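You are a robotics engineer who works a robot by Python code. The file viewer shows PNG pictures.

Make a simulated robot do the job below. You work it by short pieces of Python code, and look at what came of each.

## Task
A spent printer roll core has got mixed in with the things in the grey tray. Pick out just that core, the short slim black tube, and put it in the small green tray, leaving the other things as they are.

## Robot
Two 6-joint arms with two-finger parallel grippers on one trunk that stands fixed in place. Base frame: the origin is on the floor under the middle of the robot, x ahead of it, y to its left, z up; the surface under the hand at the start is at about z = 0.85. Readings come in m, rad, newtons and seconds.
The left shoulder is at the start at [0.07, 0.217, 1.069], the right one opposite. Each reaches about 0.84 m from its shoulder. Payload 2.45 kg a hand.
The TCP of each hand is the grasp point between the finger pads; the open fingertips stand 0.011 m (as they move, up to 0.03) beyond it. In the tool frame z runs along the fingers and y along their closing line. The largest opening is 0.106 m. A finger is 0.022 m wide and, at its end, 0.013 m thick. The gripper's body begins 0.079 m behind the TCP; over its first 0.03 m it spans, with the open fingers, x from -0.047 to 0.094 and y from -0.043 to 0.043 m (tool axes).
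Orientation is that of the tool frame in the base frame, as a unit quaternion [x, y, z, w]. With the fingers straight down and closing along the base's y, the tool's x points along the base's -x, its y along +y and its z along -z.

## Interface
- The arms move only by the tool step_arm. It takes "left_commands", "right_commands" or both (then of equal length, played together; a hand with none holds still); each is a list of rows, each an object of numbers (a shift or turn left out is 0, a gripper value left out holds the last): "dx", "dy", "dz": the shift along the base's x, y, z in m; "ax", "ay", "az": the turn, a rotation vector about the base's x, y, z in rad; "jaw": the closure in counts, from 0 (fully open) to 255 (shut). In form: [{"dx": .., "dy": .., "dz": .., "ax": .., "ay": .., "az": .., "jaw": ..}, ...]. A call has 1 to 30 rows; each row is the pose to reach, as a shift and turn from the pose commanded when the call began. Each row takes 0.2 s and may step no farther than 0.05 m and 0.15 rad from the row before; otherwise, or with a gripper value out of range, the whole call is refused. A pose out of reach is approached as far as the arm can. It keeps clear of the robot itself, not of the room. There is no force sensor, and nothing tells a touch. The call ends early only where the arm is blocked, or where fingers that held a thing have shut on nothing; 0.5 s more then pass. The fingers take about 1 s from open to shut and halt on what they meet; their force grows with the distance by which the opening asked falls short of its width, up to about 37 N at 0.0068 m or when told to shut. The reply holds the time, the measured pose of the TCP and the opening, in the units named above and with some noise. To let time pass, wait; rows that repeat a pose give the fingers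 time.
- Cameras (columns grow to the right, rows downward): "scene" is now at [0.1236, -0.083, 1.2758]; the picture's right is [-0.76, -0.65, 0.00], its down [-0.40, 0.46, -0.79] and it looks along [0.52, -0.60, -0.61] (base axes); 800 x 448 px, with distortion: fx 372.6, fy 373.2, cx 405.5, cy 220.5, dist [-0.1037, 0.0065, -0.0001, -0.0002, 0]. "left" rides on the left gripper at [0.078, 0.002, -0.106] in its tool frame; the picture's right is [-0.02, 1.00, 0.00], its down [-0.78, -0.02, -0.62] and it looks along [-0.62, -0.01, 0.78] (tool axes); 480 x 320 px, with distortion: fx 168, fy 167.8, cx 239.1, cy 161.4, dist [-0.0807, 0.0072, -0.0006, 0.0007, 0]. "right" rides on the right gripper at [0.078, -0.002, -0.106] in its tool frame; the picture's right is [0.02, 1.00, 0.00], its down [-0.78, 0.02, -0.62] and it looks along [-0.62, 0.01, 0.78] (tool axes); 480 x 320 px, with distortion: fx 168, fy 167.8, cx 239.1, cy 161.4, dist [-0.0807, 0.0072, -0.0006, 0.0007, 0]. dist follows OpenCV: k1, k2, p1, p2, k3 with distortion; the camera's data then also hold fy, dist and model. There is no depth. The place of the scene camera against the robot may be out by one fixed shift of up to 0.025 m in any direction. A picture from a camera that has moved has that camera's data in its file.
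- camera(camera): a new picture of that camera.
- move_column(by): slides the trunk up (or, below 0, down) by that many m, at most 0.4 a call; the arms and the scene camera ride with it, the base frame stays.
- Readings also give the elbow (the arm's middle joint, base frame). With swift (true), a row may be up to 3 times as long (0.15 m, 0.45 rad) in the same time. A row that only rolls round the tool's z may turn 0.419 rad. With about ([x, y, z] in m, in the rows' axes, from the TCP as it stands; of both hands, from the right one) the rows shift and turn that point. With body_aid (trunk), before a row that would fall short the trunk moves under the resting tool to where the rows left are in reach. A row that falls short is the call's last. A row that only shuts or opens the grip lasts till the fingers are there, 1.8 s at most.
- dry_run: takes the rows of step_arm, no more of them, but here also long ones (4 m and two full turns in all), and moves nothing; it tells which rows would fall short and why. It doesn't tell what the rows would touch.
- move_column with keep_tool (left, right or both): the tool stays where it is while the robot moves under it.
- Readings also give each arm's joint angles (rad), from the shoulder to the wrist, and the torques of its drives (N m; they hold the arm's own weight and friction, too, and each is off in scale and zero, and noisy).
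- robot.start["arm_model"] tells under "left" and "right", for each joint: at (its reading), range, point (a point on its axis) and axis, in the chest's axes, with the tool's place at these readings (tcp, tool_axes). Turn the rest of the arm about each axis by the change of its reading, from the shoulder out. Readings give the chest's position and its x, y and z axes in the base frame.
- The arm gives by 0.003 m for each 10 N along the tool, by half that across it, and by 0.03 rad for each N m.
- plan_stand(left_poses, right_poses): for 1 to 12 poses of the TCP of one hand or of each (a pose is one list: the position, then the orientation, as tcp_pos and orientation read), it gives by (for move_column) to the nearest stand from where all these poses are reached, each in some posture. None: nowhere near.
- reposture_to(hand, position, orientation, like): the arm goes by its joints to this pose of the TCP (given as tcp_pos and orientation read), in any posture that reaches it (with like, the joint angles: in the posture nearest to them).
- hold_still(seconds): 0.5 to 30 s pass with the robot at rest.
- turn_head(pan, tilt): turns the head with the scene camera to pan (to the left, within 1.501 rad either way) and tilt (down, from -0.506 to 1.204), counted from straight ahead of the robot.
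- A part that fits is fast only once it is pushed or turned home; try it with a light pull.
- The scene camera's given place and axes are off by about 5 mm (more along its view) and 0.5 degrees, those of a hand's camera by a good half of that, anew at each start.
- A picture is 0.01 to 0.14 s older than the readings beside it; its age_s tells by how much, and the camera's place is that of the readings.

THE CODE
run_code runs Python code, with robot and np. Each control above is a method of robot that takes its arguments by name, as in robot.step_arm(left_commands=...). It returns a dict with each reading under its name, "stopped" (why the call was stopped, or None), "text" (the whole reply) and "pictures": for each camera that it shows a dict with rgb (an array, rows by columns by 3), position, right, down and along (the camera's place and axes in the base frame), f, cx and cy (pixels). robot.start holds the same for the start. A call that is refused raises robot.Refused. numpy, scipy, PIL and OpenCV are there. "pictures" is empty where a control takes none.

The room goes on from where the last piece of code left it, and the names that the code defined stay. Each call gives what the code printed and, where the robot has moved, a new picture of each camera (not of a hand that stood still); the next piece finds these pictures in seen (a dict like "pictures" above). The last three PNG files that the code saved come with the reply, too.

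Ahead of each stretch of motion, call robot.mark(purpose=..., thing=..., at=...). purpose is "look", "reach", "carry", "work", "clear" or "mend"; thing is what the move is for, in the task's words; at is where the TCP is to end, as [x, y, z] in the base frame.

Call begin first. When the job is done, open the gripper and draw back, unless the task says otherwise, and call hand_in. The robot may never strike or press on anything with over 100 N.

Request:
begin()

```text
The code runs in /workdir/runs/start0.
clock: 0.0
left_tcp_pos: [0.4022, 0.3366, 1.054]
left_orientation: [-0.001, 1.0, 0.001, 0.0]
left_grip_width: 0.1061
left_joint angles: [0.07, 2.55, 0.0, 1.915, 2.536, -1.354, 0.194]
left_joint torques: [8.42, 4.21, -0.42, -6.63, 0.03, -0.01, -0.01]
left_elbow: [0.0835, 0.3844, 1.3181]
right_tcp_pos: [0.3365, -0.5019, 1.2006]
right_orientation: [0.0, 1.0, 0.0, 0.001]
right_grip_width: 0.106
right_joint angles: [0.229, 2.349, 0.0, 1.342, 2.295, -1.955, -0.176]
right_joint torques: [5.71, 14.23, -0.17, -4.35, 0.07, -0.12, 0.01]
right_elbow: [0.0505, -0.4285, 1.2788]
trunk travel left (down, up): [-0.541, 0.399]
chest position: [0.002, -0.0001, 1.0676]
chest axes: [[1.0, 0.0002, -0.0017], [-0.0002, 1.0, 0.0005], [0.0017, -0.0005, 1.0]]
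head pan, tilt: [-0.857, 0.66]
at 0 s; pictures: scene, right, left
```

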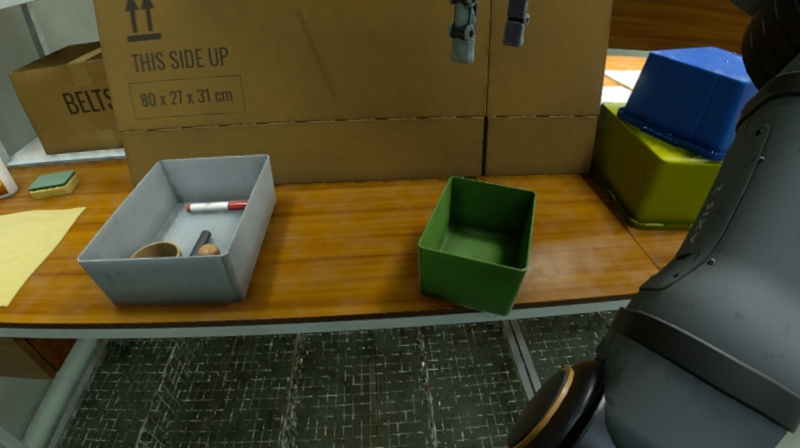

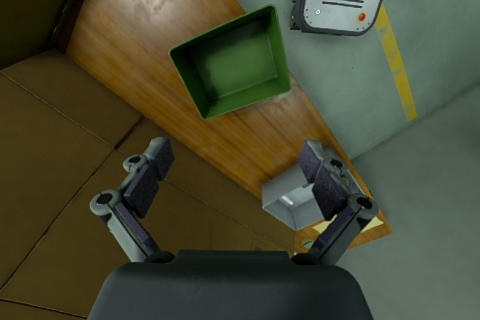

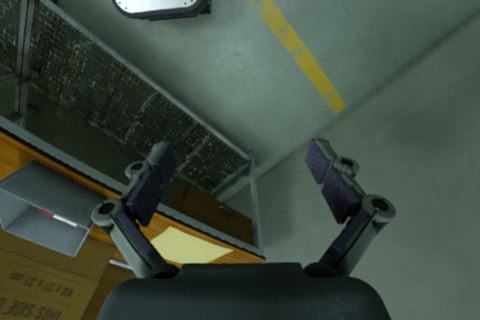

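```python
import cv2, json
from PIL import Image
s=robot.start
print(s.keys())
for k,p in s['pictures'].items():
    print(k,{a:(b if a!='rgb' else b.shape) for a,b in p.items()})
print(s['arm_model'])
def save(img,name,box=None,sc=4):
    if box: img=img[box[1]:box[3],box[0]:box[2]]
    Image.fromarray(cv2.resize(np.ascontiguousarray(img),None,fx=sc,fy=sc,interpolation=cv2.INTER_CUBIC)).save(name)
P0=s['pictures']
save(P0['scene']['rgb'],'a.png',(60,140,300,320),5)
save(P0['right']['rgb'],'b.png',None,3)
save(P0['left']['rgb'],'c.png',(0,130,160,290),6)
```

```text
dict_keys(['stopped', 'text', 'clock', 'left_tcp_pos', 'left_orientation', 'left_grip_width', 'left_joint angles', 'left_joint torques', 'left_elbow', 'right_tcp_pos', 'right_orientation', 'right_grip_width', 'right_joint angles', 'right_joint torques', 'right_elbow', 'trunk travel left (down, up)', 'chest position', 'chest axes', 'head pan, tilt', 'pictures', 'arm_model'])
scene {'position': array([ 0.1236, -0.083 ,  1.2758]), 'right': array([-0.7559, -0.6547,  0.001 ]), 'down': array([-0.4029,  0.464 , -0.7889]), 'along': array([ 0.516 , -0.5967, -0.6145]), 'f': 372.6, 'cx': 405.5, 'cy': 220.5, 'fy': 373.2, 'dist': array([-1.037e-01,  6.500e-03, -1.000e-04, -2.000e-04,  0.000e+00]), 'model': 'radial', 'age_s': 0.086, 'rgb': (448, 800, 3)}
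right {'position': array([ 0.2605, -0.5034,  1.305 ]), 'right': array([-0.0202,  0.9998,  0.001 ]), 'down': array([0.7841, 0.0152, 0.6205]), 'along': array([ 0.6203,  0.0134, -0.7843]), 'f': 168.0, 'cx': 239.1, 'cy': 161.4, 'fy': 167.8, 'dist': array([-0.0807,  0.0072, -0.0006,  0.0007,  0.    ]), 'model': 'radial', 'age_s': 0.088, 'rgb': (320, 480, 3)}
left {'position': array([0.3239, 0.3391, 1.1584]), 'right': array([1.930e-02, 9.998e-01, 6.000e-04]), 'down': array([ 0.7833, -0.0155,  0.6215]), 'along': array([ 0.6213, -0.0115, -0.7834]), 'f': 168.0, 'cx': 239.1, 'cy': 161.4, 'fy': 167.8, 'dist': array([-0.0807,  0.0072, -0.0006,  0.0007,  0.    ]), 'model': 'radial', 'age_s': 0.089, 'rgb': (320, 480, 3)}
{'left': {'at': [0.06946, 2.55062, 0.0, 1.91532, 2.53614, -1.35385, 0.19391], 'range': [[-1.15192, 2.96706], [-0.40143, 2.56563], [0.0, 0.0], [0.03491, 2.51327], [-2.86234, 2.86234], [-2.00713, 0.95993], [-3.00197, 3.00197]], 'point': [[0.0682, 0.1482, 0.0005], [0.0682, 0.2172, 0.0005], [0.0629, 0.267, 0.0744], [0.0801, 0.3832, 0.249], [0.1873, 0.3793, 0.2508], [0.3975, 0.338, 0.2042], [0.3976, 0.3379, 0.1492]], 'axis': [[0.0, -1.0, 0.0005], [0.9975, 0.0, 0.0712], [0.0, 0.0, 0.0], [0.0397, 0.8301, -0.5562], [-0.9588, 0.1883, 0.2126], [-0.1927, -0.9813, 0.0001], [-0.0026, 0.0006, 1.0]], 'slides': [False, False, False, False, False, False, False], 'tcp': [0.3981, 0.3378, -0.0128], 'tool_axes': [[-1.0, 0.0, -0.0026], [0.0001, 1.0, -0.0006], [0.0026, -0.0006, -1.0]]}, 'right': {'at': [0.22829, 2.34939, 0.0, 1.34146, 2.29581, -1.95477, -0.1761], 'range': [[-1.15192, 2.96706], [-0.40143, 2.56563], [0.0, 0.0], [0.03491, 2.51327], [-2.86234, 2.86234], [-2.00713, 0.95993], [-3.00197, 3.00197]], 'point': [[0.0682, -0.1471, 0.0006], [0.0682, -0.2162, 0.0007], [0.0539, -0.2797, 0.0617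], [0.0493, -0.4279, 0.211], [0.1322, -0.4651, 0.2681], [0.3321, -0.5005, 0.3509], [0.3323, -0.5006, 0.2959]], 'axis': [[0.0, -1.0, 0.0005], [-0.9737, -0.0001, -0.228], [0.0, 0.0, 0.0], [-0.1623, 0.7026, 0.6928], [0.9118, -0.1616, 0.3775], [-0.1747, -0.9846, 0.0004], [0.003, -0.0009, -1.0]], 'slides': [False, False, False, False, False, False, False], 'tcp': [0.3328, -0.5007, 0.1339], 'tool_axes': [[-1.0, -0.0006, -0.003], [-0.0006, 1.0, -0.0009], [0.003, -0.0009, -1.0]]}}
at 0 s; pictures: a.png, b.png, c.png
```

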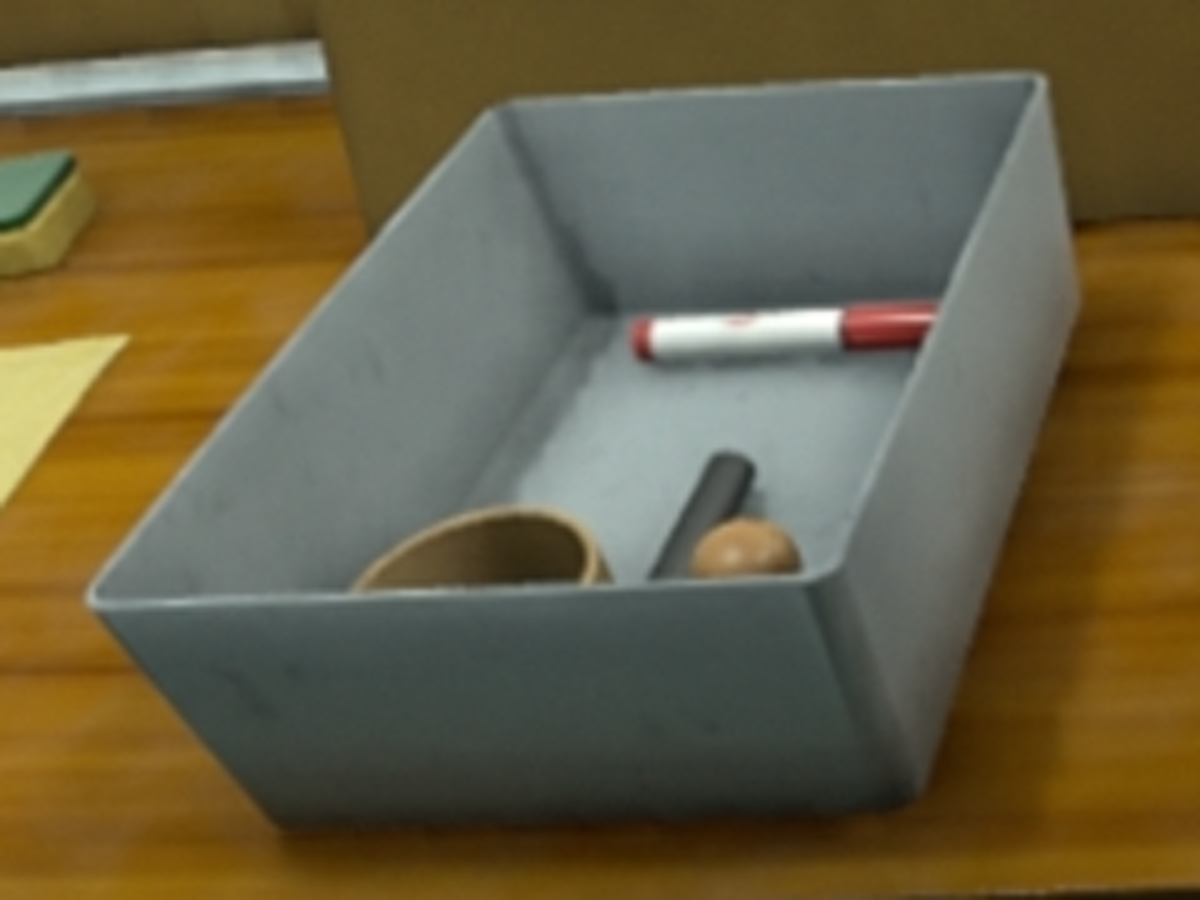

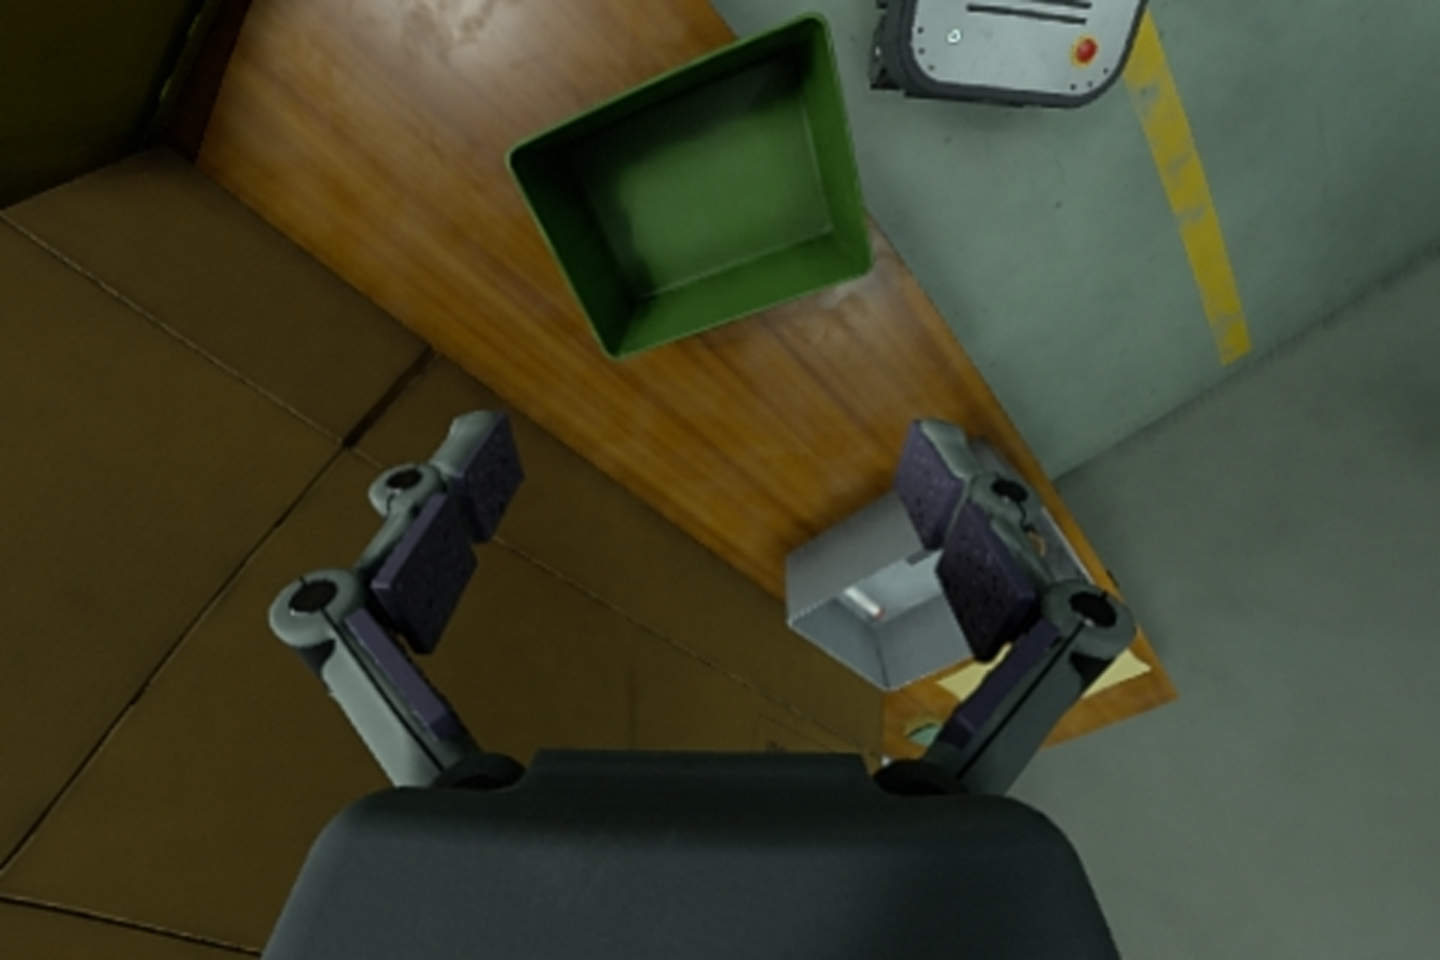

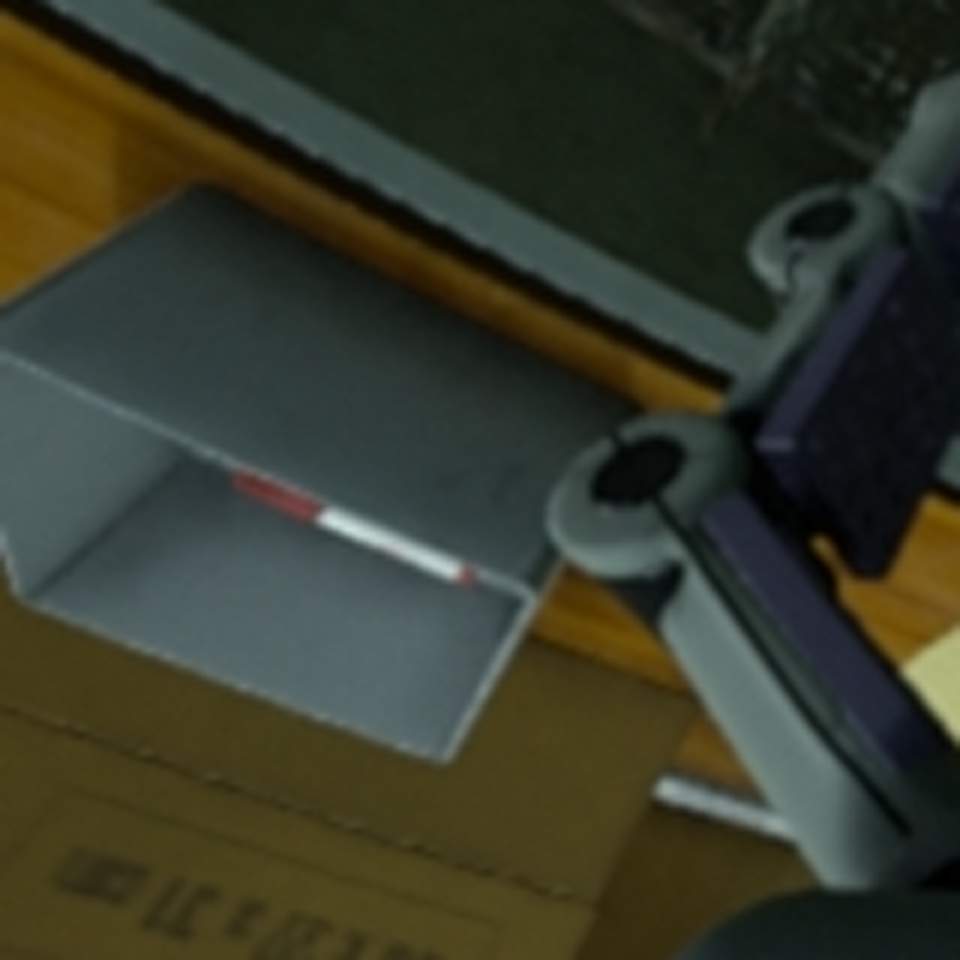

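```python
def K(p): return np.array([[p['f'],0,p['cx']],[0,p['fy'],p['cy']],[0,0,1.]])
def ray(p,u,v):
    x=cv2.undistortPointsIter(np.array([[[u,v]]],float),K(p),np.array(p['dist'],float),None,None,(3,100,1e-10))[0,0]
    d=np.array(p['right'])*x[0]+np.array(p['down'])*x[1]+np.array(p['along'])
    return np.array(p['position']),d/np.linalg.norm(d)
def onz(p,u,v,z):
    o,d=ray(p,u,v); return o+d*(z-o[2])/d[2]
def proj(p,X):
    X=np.atleast_2d(np.array(X,float))-p['position']
    Rm=np.array([p['right'],p['down'],p['along']])
    c=X@Rm.T
    return cv2.projectPoints(c,np.zeros(3),np.zeros(3),K(p),np.array(p['dist'],float))[0][:,0]
def tri(obs):
    A=np.zeros((3,3));b=np.zeros(3);rs=[ray(*o) for o in obs]
    for o,d in rs:
        M=np.eye(3)-np.outer(d,d);A+=M;b+=M@o
    X=np.linalg.solve(A,b)
    return X,[np.linalg.norm(np.cross(X-o,d)).round(4) for o,d in rs]
np.set_printoptions(precision=4,suppress=True)
S,Rr,L=P0['scene'],P0['right'],P0['left']
sc=lambda x,y:(S,60+(x+.5)/5-.5,140+(y+.5)/5-.5)
rc=lambda x,y:(Rr,(x+.5)/3-.5,(y+.5)/3-.5)
lc=lambda x,y:(L,(x+.5)/6-.5,130+(y+.5)/6-.5)
print('far left',tri([sc(497,103),rc(888,690),lc(448,762)]))
print('far right',tri([sc(1043,74),rc(788,624),lc(18,597)]))
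print('near left',tri([sc(88,603),lc(533,593)]))
print('bottom near right',tri([sc(915,805),lc(200,183)]))
print('bottom far right',tri([sc(1080,305),rc(786,556)]))
print('green')
for a,b in [((450,177),(613,358)),((535,192),(508,157)),((526,271),(823,12)),((418,245),(873,270))]:
    print(tri([(S,*a),rc(*b)]))
for z in (0.95,):
    print([onz(*sc(*q),z) for q in [(497,103),(1043,74),(88,603),(830,580)]])
print([onz(*sc(*q),.85) for q in [(280,828),(915,805),(1080,305),(600,312)]])
print('tube',[onz(*sc(*q),.86) for q in [(735,465),(672,578)]])
print('ball',[onz(*sc(*q),.867) for q in [(747,565)]])
print('box', [onz(S,*q,.85) for q in [(135,190),(275,184),(485,176),(590,173)]])
print('edge', [onz(S,*q,.85) for q in [(10,323),(275,320),(600,299)]])
```

```text
far left (array([ 0.9001, -0.2474,  0.9482]), [np.float64(0.014), np.float64(0.0079), np.float64(0.0104)])
far right (array([ 0.743 , -0.4043,  0.9491]), [np.float64(0.0153), np.float64(0.0084), np.float64(0.0099)])
near left (array([ 0.6781, -0.0399,  0.958 ]), [np.float64(0.0074), np.float64(0.0074)])
bottom near right (array([ 0.5365, -0.1906,  0.8611]), [np.float64(0.0072), np.float64(0.0072)])
bottom far right (array([ 0.7726, -0.3978,  0.8146]), [np.float64(0.0003), np.float64(0.0003)])
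green
(array([ 0.442 , -0.5848,  0.916 ]), [np.float64(0.0061), np.float64(0.0061)])
(array([ 0.2965, -0.639 ,  0.9216]), [np.float64(0.0076), np.float64(0.0076)])
(array([ 0.2188, -0.4425,  0.9312]), [np.float64(0.0069), np.float64(0.0069)])
(array([ 0.3603, -0.3881,  0.9303]), [np.float64(0.0035), np.float64(0.0035)])
[array([ 0.8768, -0.2315,  0.95  ]), array([ 0.7247, -0.3827,  0.95  ]), array([ 0.677 , -0.0399,  0.95  ]), array([ 0.5251, -0.1902,  0.95  ])]
[array([ 0.6778, -0.0471,  0.85  ]), array([ 0.5373, -0.1914,  0.85  ]), array([ 0.7224, -0.3736,  0.85  ]), array([ 0.8755, -0.2365,  0.85  ])]
tube [array([ 0.7192, -0.226 ,  0.86  ]), array([ 0.6783, -0.1832,  0.86  ])]
ball [array([ 0.6556, -0.202 ,  0.867 ])]
box [array([ 1.0073, -0.1854,  0.85  ]), array([ 0.7777, -0.4085,  0.85  ]), array([ 0.453 , -0.7328,  0.85  ]), array([ 0.2766, -0.9094,  0.85  ])]
edge [array([0.7751, 0.1012, 0.85  ]), array([ 0.4709, -0.2043,  0.85  ]), array([ 0.1341, -0.5434,  0.85  ])]
at 0 s; pictures: none, as the robot has not moved
```

```python
from scipy.optimize import least_squares
from scipy.spatial.transform import Rotation as Rot
save(S['rgb'],'a.png',(400,160,560,330),6)
obs=[[sc(497,103),rc(888,690),lc(448,762)],[sc(1043,74),rc(788,624),lc(18,597)],[sc(88,603),lc(533,593)],[sc(915,805),lc(200,183)]]+[[(S,*a),rc(*b)] for a,b in [((450,177),(613,358)),((535,192),(508,157)),((526,271),(823,12)),((418,245),(873,270))]]
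def res(t):
    S2=dict(S);S2['position']=S['position']+t
    r=[]
    for ob in obs:
        ob=[((S2 if o[0] is S else o[0]),o[1],o[2]) for o in ob]
        X,_=tri(ob)
        for o in ob: r+=list((proj(o[0],X)[0]-o[1:])/o[0]['f']/0.006)
    return np.r_[r,t/0.015]
f=least_squares(res,np.zeros(3));print(f.x,f.fun)
S2=dict(S);S2['position']=S['position']+f.x
for ob in obs: print(tri([((S2 if o[0] is S else o[0]),o[1],o[2]) for o in ob]))
print(tri([rc(888,690),lc(448,762)]),tri([rc(788,624),lc(18,597)]))
```

```text
[-0.0077 -0.0188  0.0193] [ 0.0582  0.4576  0.2084  1.3956 -0.0288 -1.0986 -0.0278  0.1753  0.0032
  0.5658 -0.0929 -0.4306 -0.268  -0.3718  0.0929 -0.5583 -0.2985 -0.5478
  0.1349 -0.8018  0.6017  0.3029  0.4498  1.1044  0.0857  0.0131  0.1053
  0.1579 -0.1684 -0.0321 -0.054  -0.3499  0.0578  0.0332  0.0311  0.0899
 -0.5156 -1.2501  1.2852]
(array([ 0.901 , -0.2561,  0.9534]), [np.float64(0.002), np.float64(0.0056), np.float64(0.0038)])
(array([ 0.7415, -0.4133,  0.9553]), [np.float64(0.0008), np.float64(0.002), np.float64(0.0014)])
(array([ 0.6971, -0.0565,  0.9546]), [np.float64(0.0014), np.float64(0.0014)])
(array([ 0.55  , -0.2154,  0.8514]), [np.float64(0.0022), np.float64(0.0022)])
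(array([ 0.4213, -0.5776,  0.9542]), [np.float64(0.0026), np.float64(0.0026)])
(array([ 0.287 , -0.6287,  0.9576]), [np.float64(0.0003), np.float64(0.0003)])
(array([ 0.2154, -0.4493,  0.9591]), [np.float64(0.0005), np.float64(0.0005)])
(array([ 0.3497, -0.3983,  0.9591]), [np.float64(0.0002), np.float64(0.0002)])
(array([ 0.9007, -0.2556,  0.9524]), [np.float64(0.0047), np.float64(0.0047)]) (array([ 0.7414, -0.4131,  0.9549]), [np.float64(0.0017), np.float64(0.0017)])
at 0 s; pictures: a.png
```

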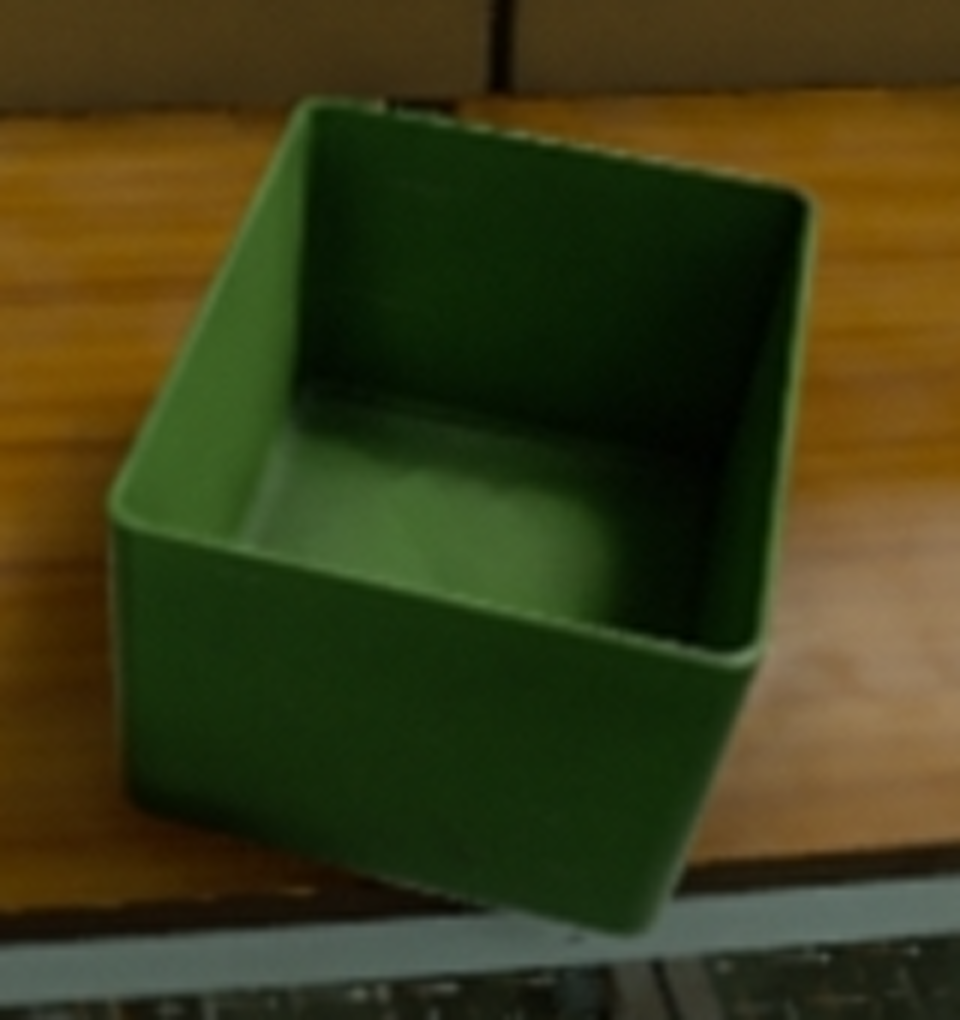

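```python
s2=lambda x,y:(S2,)+sc(x,y)[1:]
cor=np.array([onz(*s2(*q),.955) for q in [(497,103),(1043,74),(88,603),(835,582)]]);print(cor)
U=(cor[0]+cor[1]-cor[2]-cor[3]);U/=np.linalg.norm(U);W=np.cross([0,0,1],U);O=cor[3].copy();O[2]=0
print(U,W)
tc=lambda X:np.array([(X-O)@U,(X-O)@W,X[2]])
print([tc(c) for c in cor])
for n,q,z in [('tube far',(735,465),.862),('tube cut',(672,578),.862),('ball',(747,565),.87),('ring top',(500,510),.90),('ringR',(597,560),.90),('ringL',(355,588),.9),('marker',(635,340),.862),('marker',(935,325),.862)]:
    X=onz(*s2(*q),z);print(n,X,tc(X))
print('box', [tc(onz(S2,*q,.85)) for q in [(135,190),(275,184),(485,176),(590,173)]])
def ori(yaw,lean=0,ldir=None):
    R0=Rot.from_rotvec([0,0,yaw])*Rot.from_quat([0,1,0,0])
    if lean:
        d=np.array(ldir,float);d/=np.linalg.norm(d)
        R0=Rot.from_rotvec(np.cross([0,0,-1],d)*lean)*R0
    return R0
yawU=np.arctan2(U[1],U[0])
for yaw in (yawU,yawU+np.pi):
  for ld in (U,[1,0,0]):
    for lean in (0,.1,.2,.3,.4):
        q=list(ori(yaw,lean,ld).as_quat())
        r=robot.plan_stand(right_poses=[[.70,-.215,.865]+q,[.69,-.205,1.0]+q])
        print(round(yaw,2),ld,lean,r['text'][:200])
```

```text
[[ 0.9021 -0.2568  0.955 ]
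 [ 0.7434 -0.4146  0.955 ]
 [ 0.6936 -0.0568  0.955 ]
 [ 0.5331 -0.2142  0.955 ]]
[ 0.7228 -0.691   0.    ] [ 0.691   0.7228 -0.    ]
[array([0.2961, 0.2242, 0.955 ]), array([0.2904, 0.0004, 0.955 ]), array([0.0072, 0.2246, 0.955 ]), array([0.   , 0.   , 0.955])]
tube far [ 0.7362 -0.2507  0.862 ] [0.172  0.1139 0.862 ]
tube cut [ 0.6936 -0.2061  0.862 ] [0.1104 0.1168 0.862 ]
ball [ 0.669  -0.2254  0.87  ] [0.106  0.0858 0.87  ]
ring top [ 0.7222 -0.1704  0.9   ] [0.1065 0.1623 0.9   ]
ringR [ 0.6706 -0.1834  0.9   ] [0.0781 0.1173 0.9   ]
ringL [ 0.7206 -0.1204  0.9   ] [0.0706 0.1974 0.9   ]
marker [ 0.8479 -0.2595  0.862 ] [0.2588 0.1848 0.862 ]
marker [ 0.7589 -0.3495  0.862 ] [0.2567 0.0583 0.862 ]
box [array([0.3623, 0.3538, 0.85  ]), array([0.35  , 0.0195, 0.85  ]), array([ 0.3389, -0.46  ,  0.85  ]), array([ 0.3332, -0.721 ,  0.85  ])]
-0.76 [ 0.7228 -0.691   0.    ] 0 by: None
-0.76 [ 0.7228 -0.691   0.    ] 0.1 by: None
-0.76 [ 0.7228 -0.691   0.    ] 0.2 by: None
-0.76 [ 0.7228 -0.691   0.    ] 0.3 by: None
-0.76 [ 0.7228 -0.691   0.    ] 0.4 by: 0.0
-0.76 [1, 0, 0] 0 by: None
-0.76 [1, 0, 0] 0.1 by: None
-0.76 [1, 0, 0] 0.2 by: None
-0.76 [1, 0, 0] 0.3 by: 0.1
-0.76 [1, 0, 0] 0.4 by: 0.0
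2.38 [ 0.7228 -0.691   0.    ] 0 by: None
2.38 [ 0.7228 -0.691   0.    ] 0.1 by: None
2.38 [ 0.7228 -0.691   0.    ] 0.2 by: None
2.38 [ 0.7228 -0.691   0.    ] 0.3 by: None
2.38 [ 0.7228 -0.691   0.    ] 0.4 by: 0.0
2.38 [1, 0, 0] 0 by: None
2.38 [1, 0, 0] 0.1 by: None
2.38 [1, 0, 0] 0.2 by: None
2.38 [1, 0, 0] 0.3 by: 0.1
2.38 [1, 0, 0] 0.4 by: 0.0
at 0 s; pictures: scene
```

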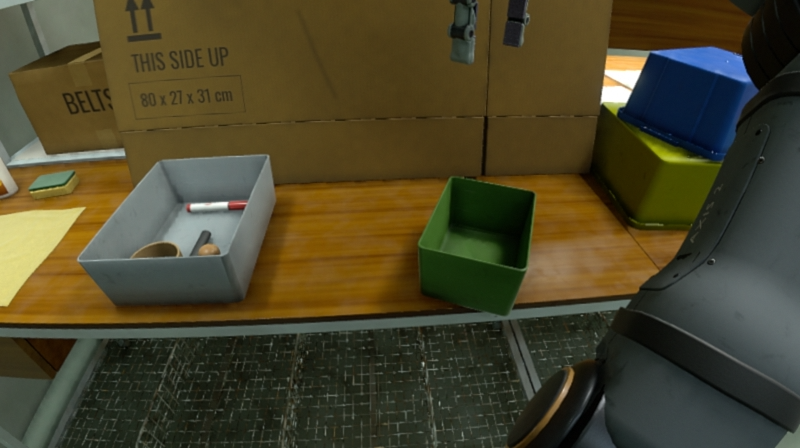

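```python
AM=s['arm_model']['right'];CH=np.array(s['chest position'])
def fk(q,dz=0):
    Rm=np.eye(3);t=np.zeros(3);pts=[]
    for i in range(7):
        p=np.array(AM['point'][i]);a=np.array(AM['axis'][i])
        pts.append(Rm@p+t)
        Ri=Rot.from_rotvec(a*(q[i]-AM['at'][i])).as_matrix()
        t=t+Rm@(p-Ri@p);Rm=Rm@Ri
    c=CH+[0,0,dz]
    return Rm@np.array(AM['tcp'])+t+c,Rot.from_matrix(Rm@np.array(AM['tool_axes']).T),np.array(pts)+c
idx=[0,1,3,4,5,6];rng=np.array(AM['range'])[idx]
def ik(p,R,q0=None,dz=0):
    q0=np.array(AM['at'] if q0 is None else q0)
    def r(x):
        q=np.zeros(7);q[idx]=x;a,b,_=fk(q,dz);return np.r_[a-p,.2*(b*R.inv()).as_rotvec()]
    f=least_squares(r,np.clip(q0[idx],rng[:,0]+1e-4,rng[:,1]-1e-4),bounds=(rng[:,0],rng[:,1]));q=np.zeros(7);q[idx]=f.x
    return q,np.linalg.norm(f.fun)
G=O+U*.145+W*.115+[0,0,.865];print(G)
for dz in (0,.05,.1):
  for ld in (U,[1,0,0]):
    for lean in (.15,.2,.25,.3,.35,.4,.5):
        q,e=ik(G,ori(yawU,lean,ld),dz=dz);q2,e2=ik(G+[0,0,.12],ori(yawU,lean,ld),dz=dz);print(dz,np.round(ld,1),lean,q,round(e,4),round(e2,4),fk(q,dz)[2][3])
for ld in (U,[1,0,0]):
  for lean in (.2,.25,.3,.35,.4,.45,.5):
    print(ld,lean,robot.plan_stand(right_poses=[list(G)+list(ori(yawU,lean,ld).as_quat())])['text'])
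```

```text
[ 0.7174 -0.2313  0.865 ]
0 [ 0.7 -0.7  0. ] 0.15 [-0.6047  2.5656  0.      1.7517  2.8623 -0.2603  0.5173] 0.1831 0.1858 [ 0.2361 -0.3782  1.2572]
0 [ 0.7 -0.7  0. ] 0.2 [-0.6079  2.5656  0.      1.7572  2.8623 -0.2294  0.4997] 0.1817 0.1843 [ 0.2367 -0.3782  1.2566]
0 [ 0.7 -0.7  0. ] 0.25 [-0.6114  2.5656  0.      1.763   2.8623 -0.1975  0.4813] 0.1805 0.183 [ 0.2373 -0.3782  1.256 ]
0 [ 0.7 -0.7  0. ] 0.3 [-0.6152  2.5656  0.      1.7691  2.8623 -0.164   0.4621] 0.1796 0.182 [ 0.2381 -0.3782  1.2554]
0 [ 0.7 -0.7  0. ] 0.35 [-0.6193  2.5656  0.      1.7757  2.8623 -0.129   0.442 ] 0.1789 0.1812 [ 0.2388 -0.3782  1.2547]
0 [ 0.7 -0.7  0. ] 0.4 [-0.6238  2.5656  0.      1.7826  2.8623 -0.0924  0.421 ] 0.1785 0.1807 [ 0.2397 -0.3782  1.254 ]
0 [ 0.7 -0.7  0. ] 0.5 [-0.6348  2.5656  0.      1.8031  1.5384 -0.002   1.6977] 0.1783 0.1799 [ 0.2417 -0.3782  1.2521]
0 [1 0 0] 0.15 [-0.5951  2.5656  0.      1.7707  2.8623 -0.238   0.5457] 0.1739 0.1756 [ 0.2343 -0.3782  1.2587]
0 [1 0 0] 0.2 [-0.5952  2.5656  0.      1.7821  2.8623 -0.2011  0.539 ] 0.1691 0.1703 [ 0.2343 -0.3782  1.2587]
0 [1 0 0] 0.25 [-0.5957  2.5656  0.      1.7936  2.8623 -0.1638  0.5323] 0.1644 0.1651 [ 0.2344 -0.3782  1.2586]
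0 [1 0 0] 0.3 [-0.5965  2.5656  0.      1.8051  2.8623 -0.1257  0.5257] 0.1599 0.16 [ 0.2345 -0.3782  1.2585]
0 [1 0 0] 0.35 [-0.5975  2.5656  0.      1.8166  2.8623 -0.0875  0.519 ] 0.1556 0.155 [ 0.2347 -0.3782  1.2583]
0 [1 0 0] 0.4 [-0.6969  2.5656  0.      1.6851  0.7496  0.2545  2.6436] 0.1442 0.1501 [ 0.2528 -0.3782  1.2411]
0 [1 0 0] 0.5 [-0.7008  2.5656  0.      1.711   1.0848  0.2222  2.2861] 0.1361 0.1409 [ 0.2534 -0.3782  1.2404]
0.05 [ 0.7 -0.7  0. ] 0.15 [-0.6898  2.5656  0.      1.7549  2.8623 -0.1843  0.5015] 0.1869 0.1827 [ 0.2515 -0.3782  1.2924]
0.05 [ 0.7 -0.7  0. ] 0.2 [-0.6936  2.5656  0.      1.7602  2.8623 -0.1533  0.4846] 0.1855 0.1813 [ 0.2522 -0.3782  1.2917]
0.05 [ 0.7 -0.7  0. ] 0.25 [-0.6976  2.5656  0.      1.7657  2.8623 -0.1212  0.4669] 0.1843 0.1801 [ 0.2529 -0.3782  1.291 ]
0.05 [ 0.7 -0.7  0. ] 0.3 [-0.7018  2.5656  0.      1.7716  2.8623 -0.0877  0.4484] 0.1834 0.1791 [ 0.2536 -0.3782  1.2902]
0.05 [ 0.7 -0.7  0. ] 0.35 [-0.7482  2.5656  0.      1.7155  0.5399  0.1313  2.762 ] 0.1815 0.1784 [ 0.2614 -0.3783  1.2815]
0.05 [ 0.7 -0.7  0. ] 0.4 [-0.7443  2.5656  0.      1.7359  0.7685  0.0874  2.5094] 0.1815 0.178 [ 0.2607 -0.3783  1.2822]
0.05 [ 0.7 -0.7  0. ] 0.5 [-0.7396  2.5656  0.      1.7717  2.1084  0.0603  1.1224] 0.1818 0.1775 [ 0.26   -0.3783  1.2831]
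0.05 [1 0 0] 0.15 [-0.6804  2.5656  0.      1.7732  2.8623 -0.1641  0.5292] 0.1785 0.1728 [ 0.2499 -0.3782  1.2941]
0.05 [1 0 0] 0.2 [-0.6811  2.5656  0.      1.7841  2.8623 -0.1278  0.523 ] 0.174 0.1676 [ 0.25   -0.3782  1.294 ]
0.05 [1 0 0] 0.25 [-0.7954  2.5656  0.      1.6284  0.6522  0.3139  2.7585] 0.1609 0.1626 [ 0.2689 -0.3783  1.2723]
0.05 [1 0 0] 0.3 [-0.7961  2.5656  0.      1.6413  0.7611  0.2903  2.6381] 0.1566 0.1578 [ 0.269  -0.3783  1.2722]
0.05 [1 0 0] 0.35 [-0.7975  2.5656  0.      1.6536  0.8898  0.2714  2.4982] 0.1524 0.153 [ 0.2692 -0.3783  1.2719]
0.05 [1 0 0] 0.4 [-0.7995  2.5656  0.      1.6657  1.0372  0.2583  2.3396] 0.1483 0.1484 [ 0.2695 -0.3783  1.2715]
0.05 [1 0 0] 0.5 [-0.8058  2.5656  0.      1.6882  1.3635  0.2537  1.9913] 0.1407 0.1398 [ 0.2705 -0.3783  1.2702]
0.1 [ 0.7 -0.7  0. ] 0.15 [-0.7746  2.5656  0.      1.7534  2.8623 -0.111   0.4865] 0.194 0.1824 [ 0.2656 -0.3783  1.3264]
0.1 [ 0.7 -0.7  0. ] 0.2 [-0.8663  2.5656  0.      1.6279  0.623   0.2519  2.738 ] 0.1876 0.181 [ 0.2793 -0.3783  1.3078]
0.1 [ 0.7 -0.7  0. ] 0.25 [-0.8607  2.5656  0.      1.6483  0.7139  0.2097  2.6241] 0.1874 0.1798 [ 0.2785 -0.3783  1.309 ]
0.1 [ 0.7 -0.7  0. ] 0.3 [-0.8559  2.5656  0.      1.6682  0.8553  0.1708  2.4596] 0.1873 0.1789 [ 0.2778 -0.3783  1.31  ]
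0.1 [ 0.7 -0.7  0. ] 0.35 [-0.8519  2.5656  0.      1.6875  1.0779  0.1383  2.214 ] 0.1873 0.1782 [ 0.2773 -0.3783  1.3108]
0.1 [ 0.7 -0.7  0. ] 0.4 [-0.8489  2.5656  0.      1.7057  1.4058  0.1178  1.8632] 0.1874 0.1778 [ 0.2768 -0.3783  1.3114]
0.1 [ 0.7 -0.7  0. ] 0.5 [-0.846   2.5656  0.      1.74    2.1612  0.132   1.0617] 0.1881 0.1776 [ 0.2764 -0.3783  1.3121]
0.1 [1 0 0] 0.15 [-0.8955  2.5656  0.      1.5798  0.6849  0.3508  2.7338] 0.1759 0.1729 [ 0.2833 -0.3783  1.3017]
0.1 [1 0 0] 0.2 [-0.8961  2.5656  0.      1.5918  0.7786  0.3293  2.6284] 0.1715 0.168 [ 0.2833 -0.3783  1.3015]
0.1 [1 0 0] 0.25 [-0.8973  2.5656  0.      1.6034  0.8864  0.3115  2.5093] 0.1672 0.1633 [ 0.2835 -0.3783  1.3013]
0.1 [1 0 0] 0.3 [-0.8991  2.5656  0.      1.6147  1.0074  0.2984  2.377 ] 0.1631 0.1586 [ 0.2837 -0.3783  1.3009]
0.1 [1 0 0] 0.35 [-0.9016  2.5656  0.      1.6255  1.1385  0.2908  2.2348] 0.1592 0.1542 [ 0.2841 -0.3783  1.3004]
0.1 [1 0 0] 0.4 [-0.9047  2.5656  0.      1.6358  1.2755  0.2893  2.0868] 0.1554 0.1499 [ 0.2845 -0.3783  1.2997]
0.1 [1 0 0] 0.5 [-0.913   2.5656  0.      1.655   1.5416  0.305   1.799 ] 0.1484 0.135 [ 0.2856 -0.3783  1.2979]
[ 0.7228 -0.691   0.    ] 0.2 by: None
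[ 0.7228 -0.691   0.    ] 0.25 by: None
[ 0.7228 -0.691   0.    ] 0.3 by: None
[ 0.7228 -0.691   0.    ] 0.35 by: None
[ 0.7228 -0.691   0.    ] 0.4 by: 0.0
[ 0.7228 -0.691   0.    ] 0.45 by: 0.0
[ 0.7228 -0.691   0.    ] 0.5 by: 0.0
[1, 0, 0] 0.2 by: None
[1, 0, 0] 0.25 by: None
[1, 0, 0] 0.3 by: 0.0
[1, 0, 0] 0.35 by: 0.0
[1, 0, 0] 0.4 by: 0.0
[1, 0, 0] 0.45 by: 0.0
[1, 0, 0] 0.5 by: 0.0
at 0 s; pictures: scene
```

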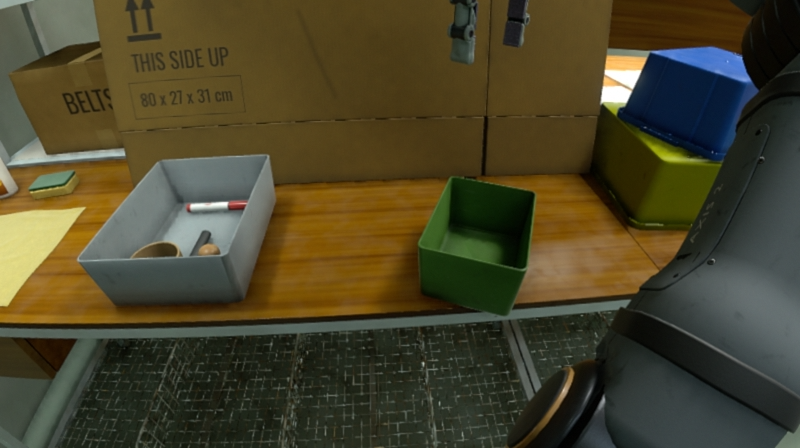

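```python
qd=np.array([1.3,.1,0,.7,0,-1.3,0])
for dz in (0,.05,.1):
  for ld in (U,[1,0,0]):
    for lean in (.25,.3,.35,.4,.5):
        q,e=ik(G,ori(yawU,lean,ld),qd,dz=dz);q2,e2=ik(G+[0,0,.12],ori(yawU,lean,ld),qd,dz=dz);print(dz,np.round(ld,1),lean,q,round(e,4),round(e2,4),fk(q,dz)[2][3])
GC=np.array([.318,-.513,.87])
for yaw in (-1.2,1.94):
  for z in (.87,1.02):
    for lean in (0,.2,.4):
        q,e=ik([GC[0],GC[1],z],ori(yaw,lean,[.37,-.93,0]),qd);print(yaw,z,lean,q,round(e,4),fk(q)[2][3])
p0=np.array(s['right_tcp_pos']);R0=Rot.from_quat(s['right_orientation'])
def row(p,R,pc,Rc,jaw=None):
    d=np.array(p)-pc;a=(R*Rc.inv()).as_rotvec()
    r=dict(zip(['dx','dy','dz','ax','ay','az'],map(float,np.r_[d,a])))
    if jaw is not None:r['jaw']=int(jaw)
    return r
print(robot.dry_run(right_commands=[row(G+[-.04,.03,.16],ori(yawU,.4,U),p0,R0)])['text'])
```

```text
0 [ 0.7 -0.7  0. ] 0.25 [ 1.2607 -0.0381  0.      0.6145 -0.1909 -1.6984  0.7571] 0.0 0.0 [ 0.3624 -0.205   1.0062]
0 [ 0.7 -0.7  0. ] 0.3 [ 1.2039 -0.0522  0.      0.714  -0.2361 -1.7057  0.7528] 0.0 0.0 [ 0.3582 -0.2008  0.9897]
0 [ 0.7 -0.7  0. ] 0.35 [ 1.1553 -0.0668  0.      0.7954 -0.2827 -1.7032  0.7481] 0.0 0.0 [ 0.3538 -0.1965  0.9759]
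0 [ 0.7 -0.7  0. ] 0.4 [ 1.1117 -0.082   0.      0.8649 -0.3303 -1.6937  0.7434] 0.0 0.0 [ 0.3492 -0.192   0.9638]
0 [ 0.7 -0.7  0. ] 0.5 [ 1.0337 -0.1135  0.      0.9797 -0.4279 -1.6589  0.7345] 0.0 0.0 [ 0.3395 -0.1826  0.9428]
0 [1 0 0] 0.25 [ 1.1623  0.0277  0.      0.8038  0.0175 -1.7182  0.7438] 0.0 0.0 [ 0.355  -0.2246  0.9777]
0 [1 0 0] 0.3 [ 1.1036  0.029   0.      0.907   0.0206 -1.7126  0.7452] 0.0 0.0 [ 0.3492 -0.225   0.9612]
0 [1 0 0] 0.35 [ 1.051   0.0302  0.      0.9961  0.0236 -1.6991  0.7467] 0.0 0.0 [ 0.3431 -0.2253  0.9467]
0 [1 0 0] 0.4 [ 1.0025  0.0315  0.      1.0752  0.0264 -1.6797  0.7482] 0.0 0.0 [ 0.3369 -0.2257  0.9336]
0 [1 0 0] 0.5 [ 0.9134  0.0343  0.      1.2112  0.0317 -1.6266  0.7512] 0.0 0.0 [ 0.3239 -0.2266  0.9104]
0.05 [ 0.7 -0.7  0. ] 0.25 [ 1.1907 -0.0379  0.      0.5913 -0.1917 -1.6066  0.7732] 0.0 0.0 [ 0.3573 -0.205   1.0359]
0.05 [ 0.7 -0.7  0. ] 0.3 [ 1.1323 -0.0519  0.      0.692  -0.237  -1.6142  0.7722] 0.0 0.0 [ 0.3519 -0.2009  1.0193]
0.05 [ 0.7 -0.7  0. ] 0.35 [ 1.083  -0.0663  0.      0.7729 -0.2838 -1.6112  0.771 ] 0.0 0.0 [ 0.3464 -0.1966  1.0057]
0.05 [ 0.7 -0.7  0. ] 0.4 [ 1.0392 -0.0812  0.      0.8411 -0.3316 -1.6011  0.77  ] 0.0 0.0 [ 0.341  -0.1922  0.9938]
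0.05 [ 0.7 -0.7  0. ] 0.5 [ 0.9614 -0.112   0.      0.9518 -0.4299 -1.5651  0.7691] 0.0 0.0 [ 0.3298 -0.1831  0.9737]
0.05 [1 0 0] 0.25 [ 1.0867  0.0275  0.      0.7875  0.0188 -1.6262  0.7437] 0.0 0.0 [ 0.3473 -0.2245  1.0065]
0.05 [1 0 0] 0.3 [ 1.0267  0.0287  0.      0.8903  0.0218 -1.619   0.7451] 0.0 0.0 [ 0.3401 -0.2249  0.9901]
0.05 [1 0 0] 0.35 [ 0.9732  0.0299  0.      0.9785  0.0246 -1.6036  0.7465] 0.0 0.0 [ 0.3329 -0.2253  0.9758]
0.05 [1 0 0] 0.4 [ 0.9239  0.0312  0.      1.0561  0.0272 -1.582   0.7479] 0.0 0.0 [ 0.3255 -0.2256  0.9631]
0.05 [1 0 0] 0.5 [ 0.834   0.0337  0.      1.1881  0.0321 -1.5241  0.7506] 0.0 0.0 [ 0.3106 -0.2264  0.9408]
0.1 [ 0.7 -0.7  0. ] 0.25 [ 1.163  -0.0371  0.      0.4888 -0.1928 -1.4785  0.7968] 0.0 0.0 [ 0.355  -0.2053  1.0779]
0.1 [ 0.7 -0.7  0. ] 0.3 [ 1.0933 -0.0506  0.      0.6095 -0.2383 -1.4956  0.7986] 0.0 0.0 [ 0.3478 -0.2013  1.0584]
0.1 [ 0.7 -0.7  0. ] 0.35 [ 1.0388 -0.0647  0.      0.6987 -0.2853 -1.4969  0.8011] 0.0 0.0 [ 0.3412 -0.1971  1.0436]
0.1 [ 0.7 -0.7  0. ] 0.4 [ 0.9921 -0.079   0.      0.771  -0.3335 -1.4891  0.8042] 0.0 0.0 [ 0.3349 -0.1929  1.0312]
0.1 [ 0.7 -0.7  0. ] 0.5 [ 0.912  -0.1086  0.      0.8836 -0.4331 -1.4558  0.8124] 0.0 0.0 [ 0.3224 -0.1841  1.011 ]
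0.1 [1 0 0] 0.25 [ 1.0379  0.0268  0.      0.7218  0.0193 -1.5117  0.743 ] 0.0 0.0 [ 0.3416 -0.2243  1.0431]
0.1 [1 0 0] 0.3 [ 0.9731  0.028   0.      0.8313  0.0222 -1.5064  0.7443] 0.0 0.0 [ 0.3329 -0.2247  1.0258]
0.1 [1 0 0] 0.35 [ 0.9166  0.0291  0.      0.9227  0.0249 -1.4913  0.7456] 0.0 0.0 [ 0.3244 -0.225   1.0112]
0.1 [1 0 0] 0.4 [ 0.8654  0.0302  0.      1.0016  0.0274 -1.469   0.7468] 0.0 0.0 [ 0.316  -0.2254  0.9984]
0.1 [1 0 0] 0.5 [ 0.7733  0.0325  0.      1.1331  0.032  -1.4084  0.7492] 0.0 0.0 [ 0.2993 -0.2261  0.9765]
-1.2 0.87 0 [ 1.4737  0.8742  0.      0.0349  0.0742 -2.0071  0.3263] 0.1668 [ 0.263  -0.4445  1.0796]
-1.2 0.87 0.2 [ 0.025   1.5705  0.      1.8539  1.4059 -1.8643  1.4841] 0.0799 [ 0.0997 -0.5138  1.0692]
-1.2 0.87 0.4 [-0.0294  1.5705  0.      2.0478  1.1859 -1.8829  1.6833] 0.0824 [ 0.0997 -0.5138  1.0675]
-1.2 1.02 0 [ 1.9368  0.8349  0.      0.0349 -0.2847 -2.0071  0.3194] 0.1818 [ 0.2459 -0.4368  1.1677]
-1.2 1.02 0.2 [ 1.9654  0.8012  0.      0.0349 -0.3668 -2.0071  0.3325] 0.1915 [ 0.2497 -0.4299  1.1755]
-1.2 1.02 0.4 [ 0.3862  1.7921  0.      1.9546  1.5335 -2.0071  1.4874] 0.0601 [ 0.0728 -0.5065  1.1401]
1.94 0.87 0 [ 0.0359  1.5705  0.      1.6661  1.5989 -1.8655 -1.8404] 0.0718 [ 0.0997 -0.5138  1.0695]
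1.94 0.87 0.2 [ 0.025   1.5705  0.      1.8538  1.4059 -1.8641 -1.6559] 0.0799 [ 0.0997 -0.5138  1.0691]
1.94 0.87 0.4 [-0.0294  1.5705  0.      2.0477  1.1859 -1.8826 -1.4568] 0.0824 [ 0.0997 -0.5138  1.0675]
1.94 1.02 0 [ 0.3282  1.8012  0.      1.6471  1.8334 -2.0071 -1.859 ] 0.0465 [ 0.0761 -0.5059  1.1423]
1.94 1.02 0.2 [ 1.9653  0.801   0.      0.0349 -0.3667 -2.0071 -2.8069] 0.1914 [ 0.2498 -0.4299  1.1755]
1.94 1.02 0.4 [ 1.9857  0.7612  0.      0.0349 -0.4493 -2.0071 -2.7786] 0.2065 [ 0.2552 -0.4215  1.1825]
right hand would fall short: row 1 (row 1: joint 2 at its end (1 is at the shoulder); short by 0.345 m and 0.593 rad; the last pose is in reach with the trunk moved by 0.05 m; with body_aid the robot looks for a place from which the rows are in reach)
at 0 s; pictures: scene
```

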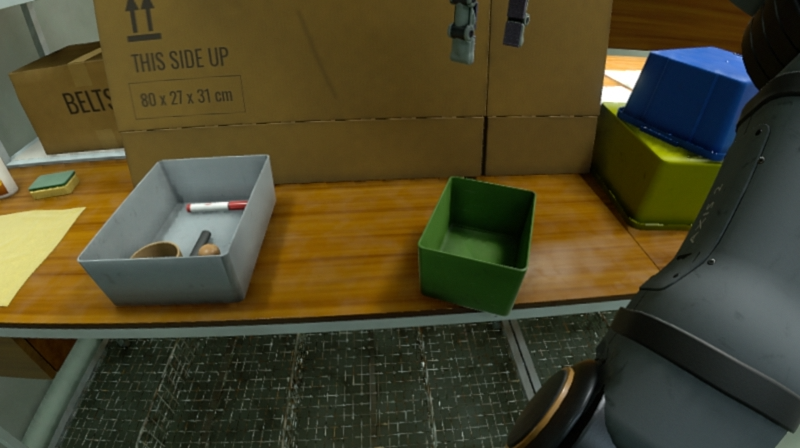

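```python
yF=yawU+np.pi
for lean in (.2,.25,.3,.35,.4):
  for dzz in (0,-.1):
    print(lean,dzz,robot.dry_run(right_commands=[row(G+[0,0,dzz],ori(yF,lean,U),p0,R0)])['text'])
qdf=np.array([1.3,0,0,.8,-.3,-1.7,-2.4])
qs=np.array(s['right_joint angles'])
for dz in (0,.1):
    PG=O+U*.11+W*.115+[0,0,1.02]
    q,e=ik(PG,ori(yF,.4,U),qdf,dz);print(dz,q,e)
    pa=fk(qs,dz)[0]
    for t in np.linspace(0,1,11):
        p,R,pts=fk(qs+(q-qs)*t,dz);d=(PG-pa)/np.linalg.norm(PG-pa)
        print(round(t,1),tc(p),'dev',np.linalg.norm(np.cross(p-pa,d)).round(3),'wrist',tc(pts[5]),R.apply([0,0,1]))
```

```text
0.2 0 right hand would fall short: row 1 (row 1: joint 2 at its end (1 is at the shoulder); short by 0.407 m and 1.676 rad; another posture of the arm reaches the last pose; with body_aid the robot looks for a place from which the rows are in reach)
0.2 -0.1 right hand would fall short: row 1 (row 1: joint 2 at its end (1 is at the shoulder); short by 0.424 m and 1.571 rad; another posture of the arm reaches the last pose; with body_aid the robot looks for a place from which the rows are in reach)
0.25 0 right hand would fall short: row 1 (row 1: joint 2 at its end (1 is at the shoulder); short by 0.409 m and 1.693 rad; another posture of the arm reaches the last pose; with body_aid the robot looks for a place from which the rows are in reach)
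0.25 -0.1 right hand would fall short: row 1 (row 1: joint 2 at its end (1 is at the shoulder); short by 0.43 m and 1.588 rad; another posture of the arm reaches the last pose; with body_aid the robot looks for a place from which the rows are in reach)
0.3 0 right hand would fall short: row 1 (row 1: joint 2 at its end (1 is at the shoulder); short by 0.415 m and 1.71 rad; another posture of the arm reaches the last pose; with body_aid the robot looks for a place from which the rows are in reach)
0.3 -0.1 right hand would fall short: row 1 (row 1: joint 2 at its end (1 is at the shoulder); short by 0.435 m and 1.623 rad; another posture of the arm reaches the last pose; with body_aid the robot looks for a place from which the rows are in reach)
0.35 0 right hand would fall short: row 1 (row 1: joint 2 at its end (1 is at the shoulder); short by 0.42 m and 1.728 rad; another posture of the arm reaches the last pose; with body_aid the robot looks for a place from which the rows are in reach)
0.35 -0.1 right hand would fall short: row 1 (row 1: joint 2 at its end (1 is at the shoulder); short by 0.44 m and 1.658 rad; another posture of the arm reaches the last pose; with body_aid the robot looks for a place from which the rows are in reach)
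0.4 0 right hand would fall short: row 1 (row 1: joint 2 at its end (1 is at the shoulder); short by 0.422 m and 1.745 rad; another posture of the arm reaches the last pose; with body_aid the robot looks for a place from which the rows are in reach)
0.4 -0.1 right hand would fall short: row 1 (row 1: joint 2 at its end (1 is at the shoulder); short by 0.446 m and 1.658 rad; another posture of the arm reaches the last pose; with body_aid the robot looks for a place from which the rows are in reach)
0 [ 1.3657 -0.1294  0.      0.8914 -0.3623 -1.9734 -2.4467] 1.8577510743173775e-07
0.0 [ 0.0546 -0.3444  1.2015] dev 0.0 wrist [ 0.0539 -0.3446  1.4185] [ 0.003  -0.0013 -1.    ]
0.1 [ 0.1008 -0.3971  1.1612] dev 0.076 wrist [ 0.0878 -0.4118  1.3773] [ 0.0899  0.0077 -0.9959]
0.2 [ 0.1436 -0.4258  1.105 ] dev 0.151 wrist [ 0.1235 -0.4516  1.3195] [ 0.149   0.0219 -0.9886]
0.3 [ 0.1818 -0.4253  1.0414] dev 0.22 wrist [ 0.1593 -0.4587  1.2547] [ 0.1815  0.0398 -0.9826]
0.4 [ 0.2134 -0.3941  0.9802] dev 0.272 wrist [ 0.1919 -0.4317  1.1928] [ 0.1912  0.057  -0.9799]
0.5 [ 0.2355 -0.3347  0.9308] dev 0.3 wrist [ 0.2166 -0.3726  1.1436] [ 0.1839  0.0658 -0.9807]
0.6 [ 0.2451 -0.2533  0.9008] dev 0.298 wrist [ 0.2272 -0.2874  1.1144] [ 0.1682  0.0566 -0.9841]
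0.7 [ 0.2393 -0.1584  0.895 ] dev 0.265 wrist [ 0.2178 -0.185   1.1093] [ 0.1563  0.0202 -0.9875]
0.8 [ 0.2159 -0.0595  0.9146] dev 0.201 wrist [ 0.183  -0.0761  1.1284] [ 0.1625 -0.0487 -0.9855]
0.9 [0.1731 0.0343 0.9577] dev 0.111 wrist [0.1192 0.0275 1.1678] [ 0.2012 -0.1484 -0.9682]
1.0 [0.11  0.115 1.02 ] dev 0.0 wrist [0.0255 0.1151 1.2199] [ 0.2815 -0.2691 -0.9211]
0.1 [ 1.114  -0.1395  0.      1.0414 -0.384  -1.8728 -2.4299] 9.635895569139176e-10
0.0 [ 0.0546 -0.3444  1.3015] dev 0.0 wrist [ 0.0539 -0.3446  1.5185] [ 0.003  -0.0013 -1.    ]
0.1 [ 0.1029 -0.392   1.2526] dev 0.083 wrist [ 0.0926 -0.4021  1.4691] [ 0.0664  0.0011 -0.9978]
0.2 [ 0.1463 -0.4167  1.1899] dev 0.161 wrist [ 0.13   -0.4337  1.4056] [ 0.1082  0.0053 -0.9941]
0.3 [ 0.1833 -0.4146  1.1207] dev 0.228 wrist [ 0.1643 -0.4357  1.3358] [ 0.1304  0.0098 -0.9914]
0.4 [ 0.2122 -0.3849  1.0532] dev 0.275 wrist [ 0.1924 -0.4072  1.2682] [ 0.1368  0.0115 -0.9905]
0.5 [ 0.231  -0.3296  0.9957] dev 0.298 wrist [ 0.2108 -0.3504  1.2107] [ 0.1334  0.0053 -0.991 ]
0.6 [ 0.2375 -0.2533  0.9548] dev 0.293 wrist [ 0.2153 -0.2702  1.17  ] [ 0.128  -0.0143 -0.9917]
0.7 [ 0.23   -0.1628  0.9355] dev 0.258 wrist [ 0.2017 -0.1741  1.1504] [ 0.1302 -0.0521 -0.9901]
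0.8 [ 0.2069 -0.0658  0.9403] dev 0.195 wrist [ 0.1668 -0.0712  1.1535] [ 0.1506 -0.1097 -0.9825]
0.9 [0.1671 0.0293 0.9692] dev 0.107 wrist [0.1082 0.0285 1.1781] [ 0.1991 -0.1846 -0.9624]
1.0 [0.11  0.115 1.02 ] dev 0.0 wrist [0.0255 0.1151 1.2199] [ 0.2815 -0.2691 -0.9211]
at 0 s; pictures: scene
```

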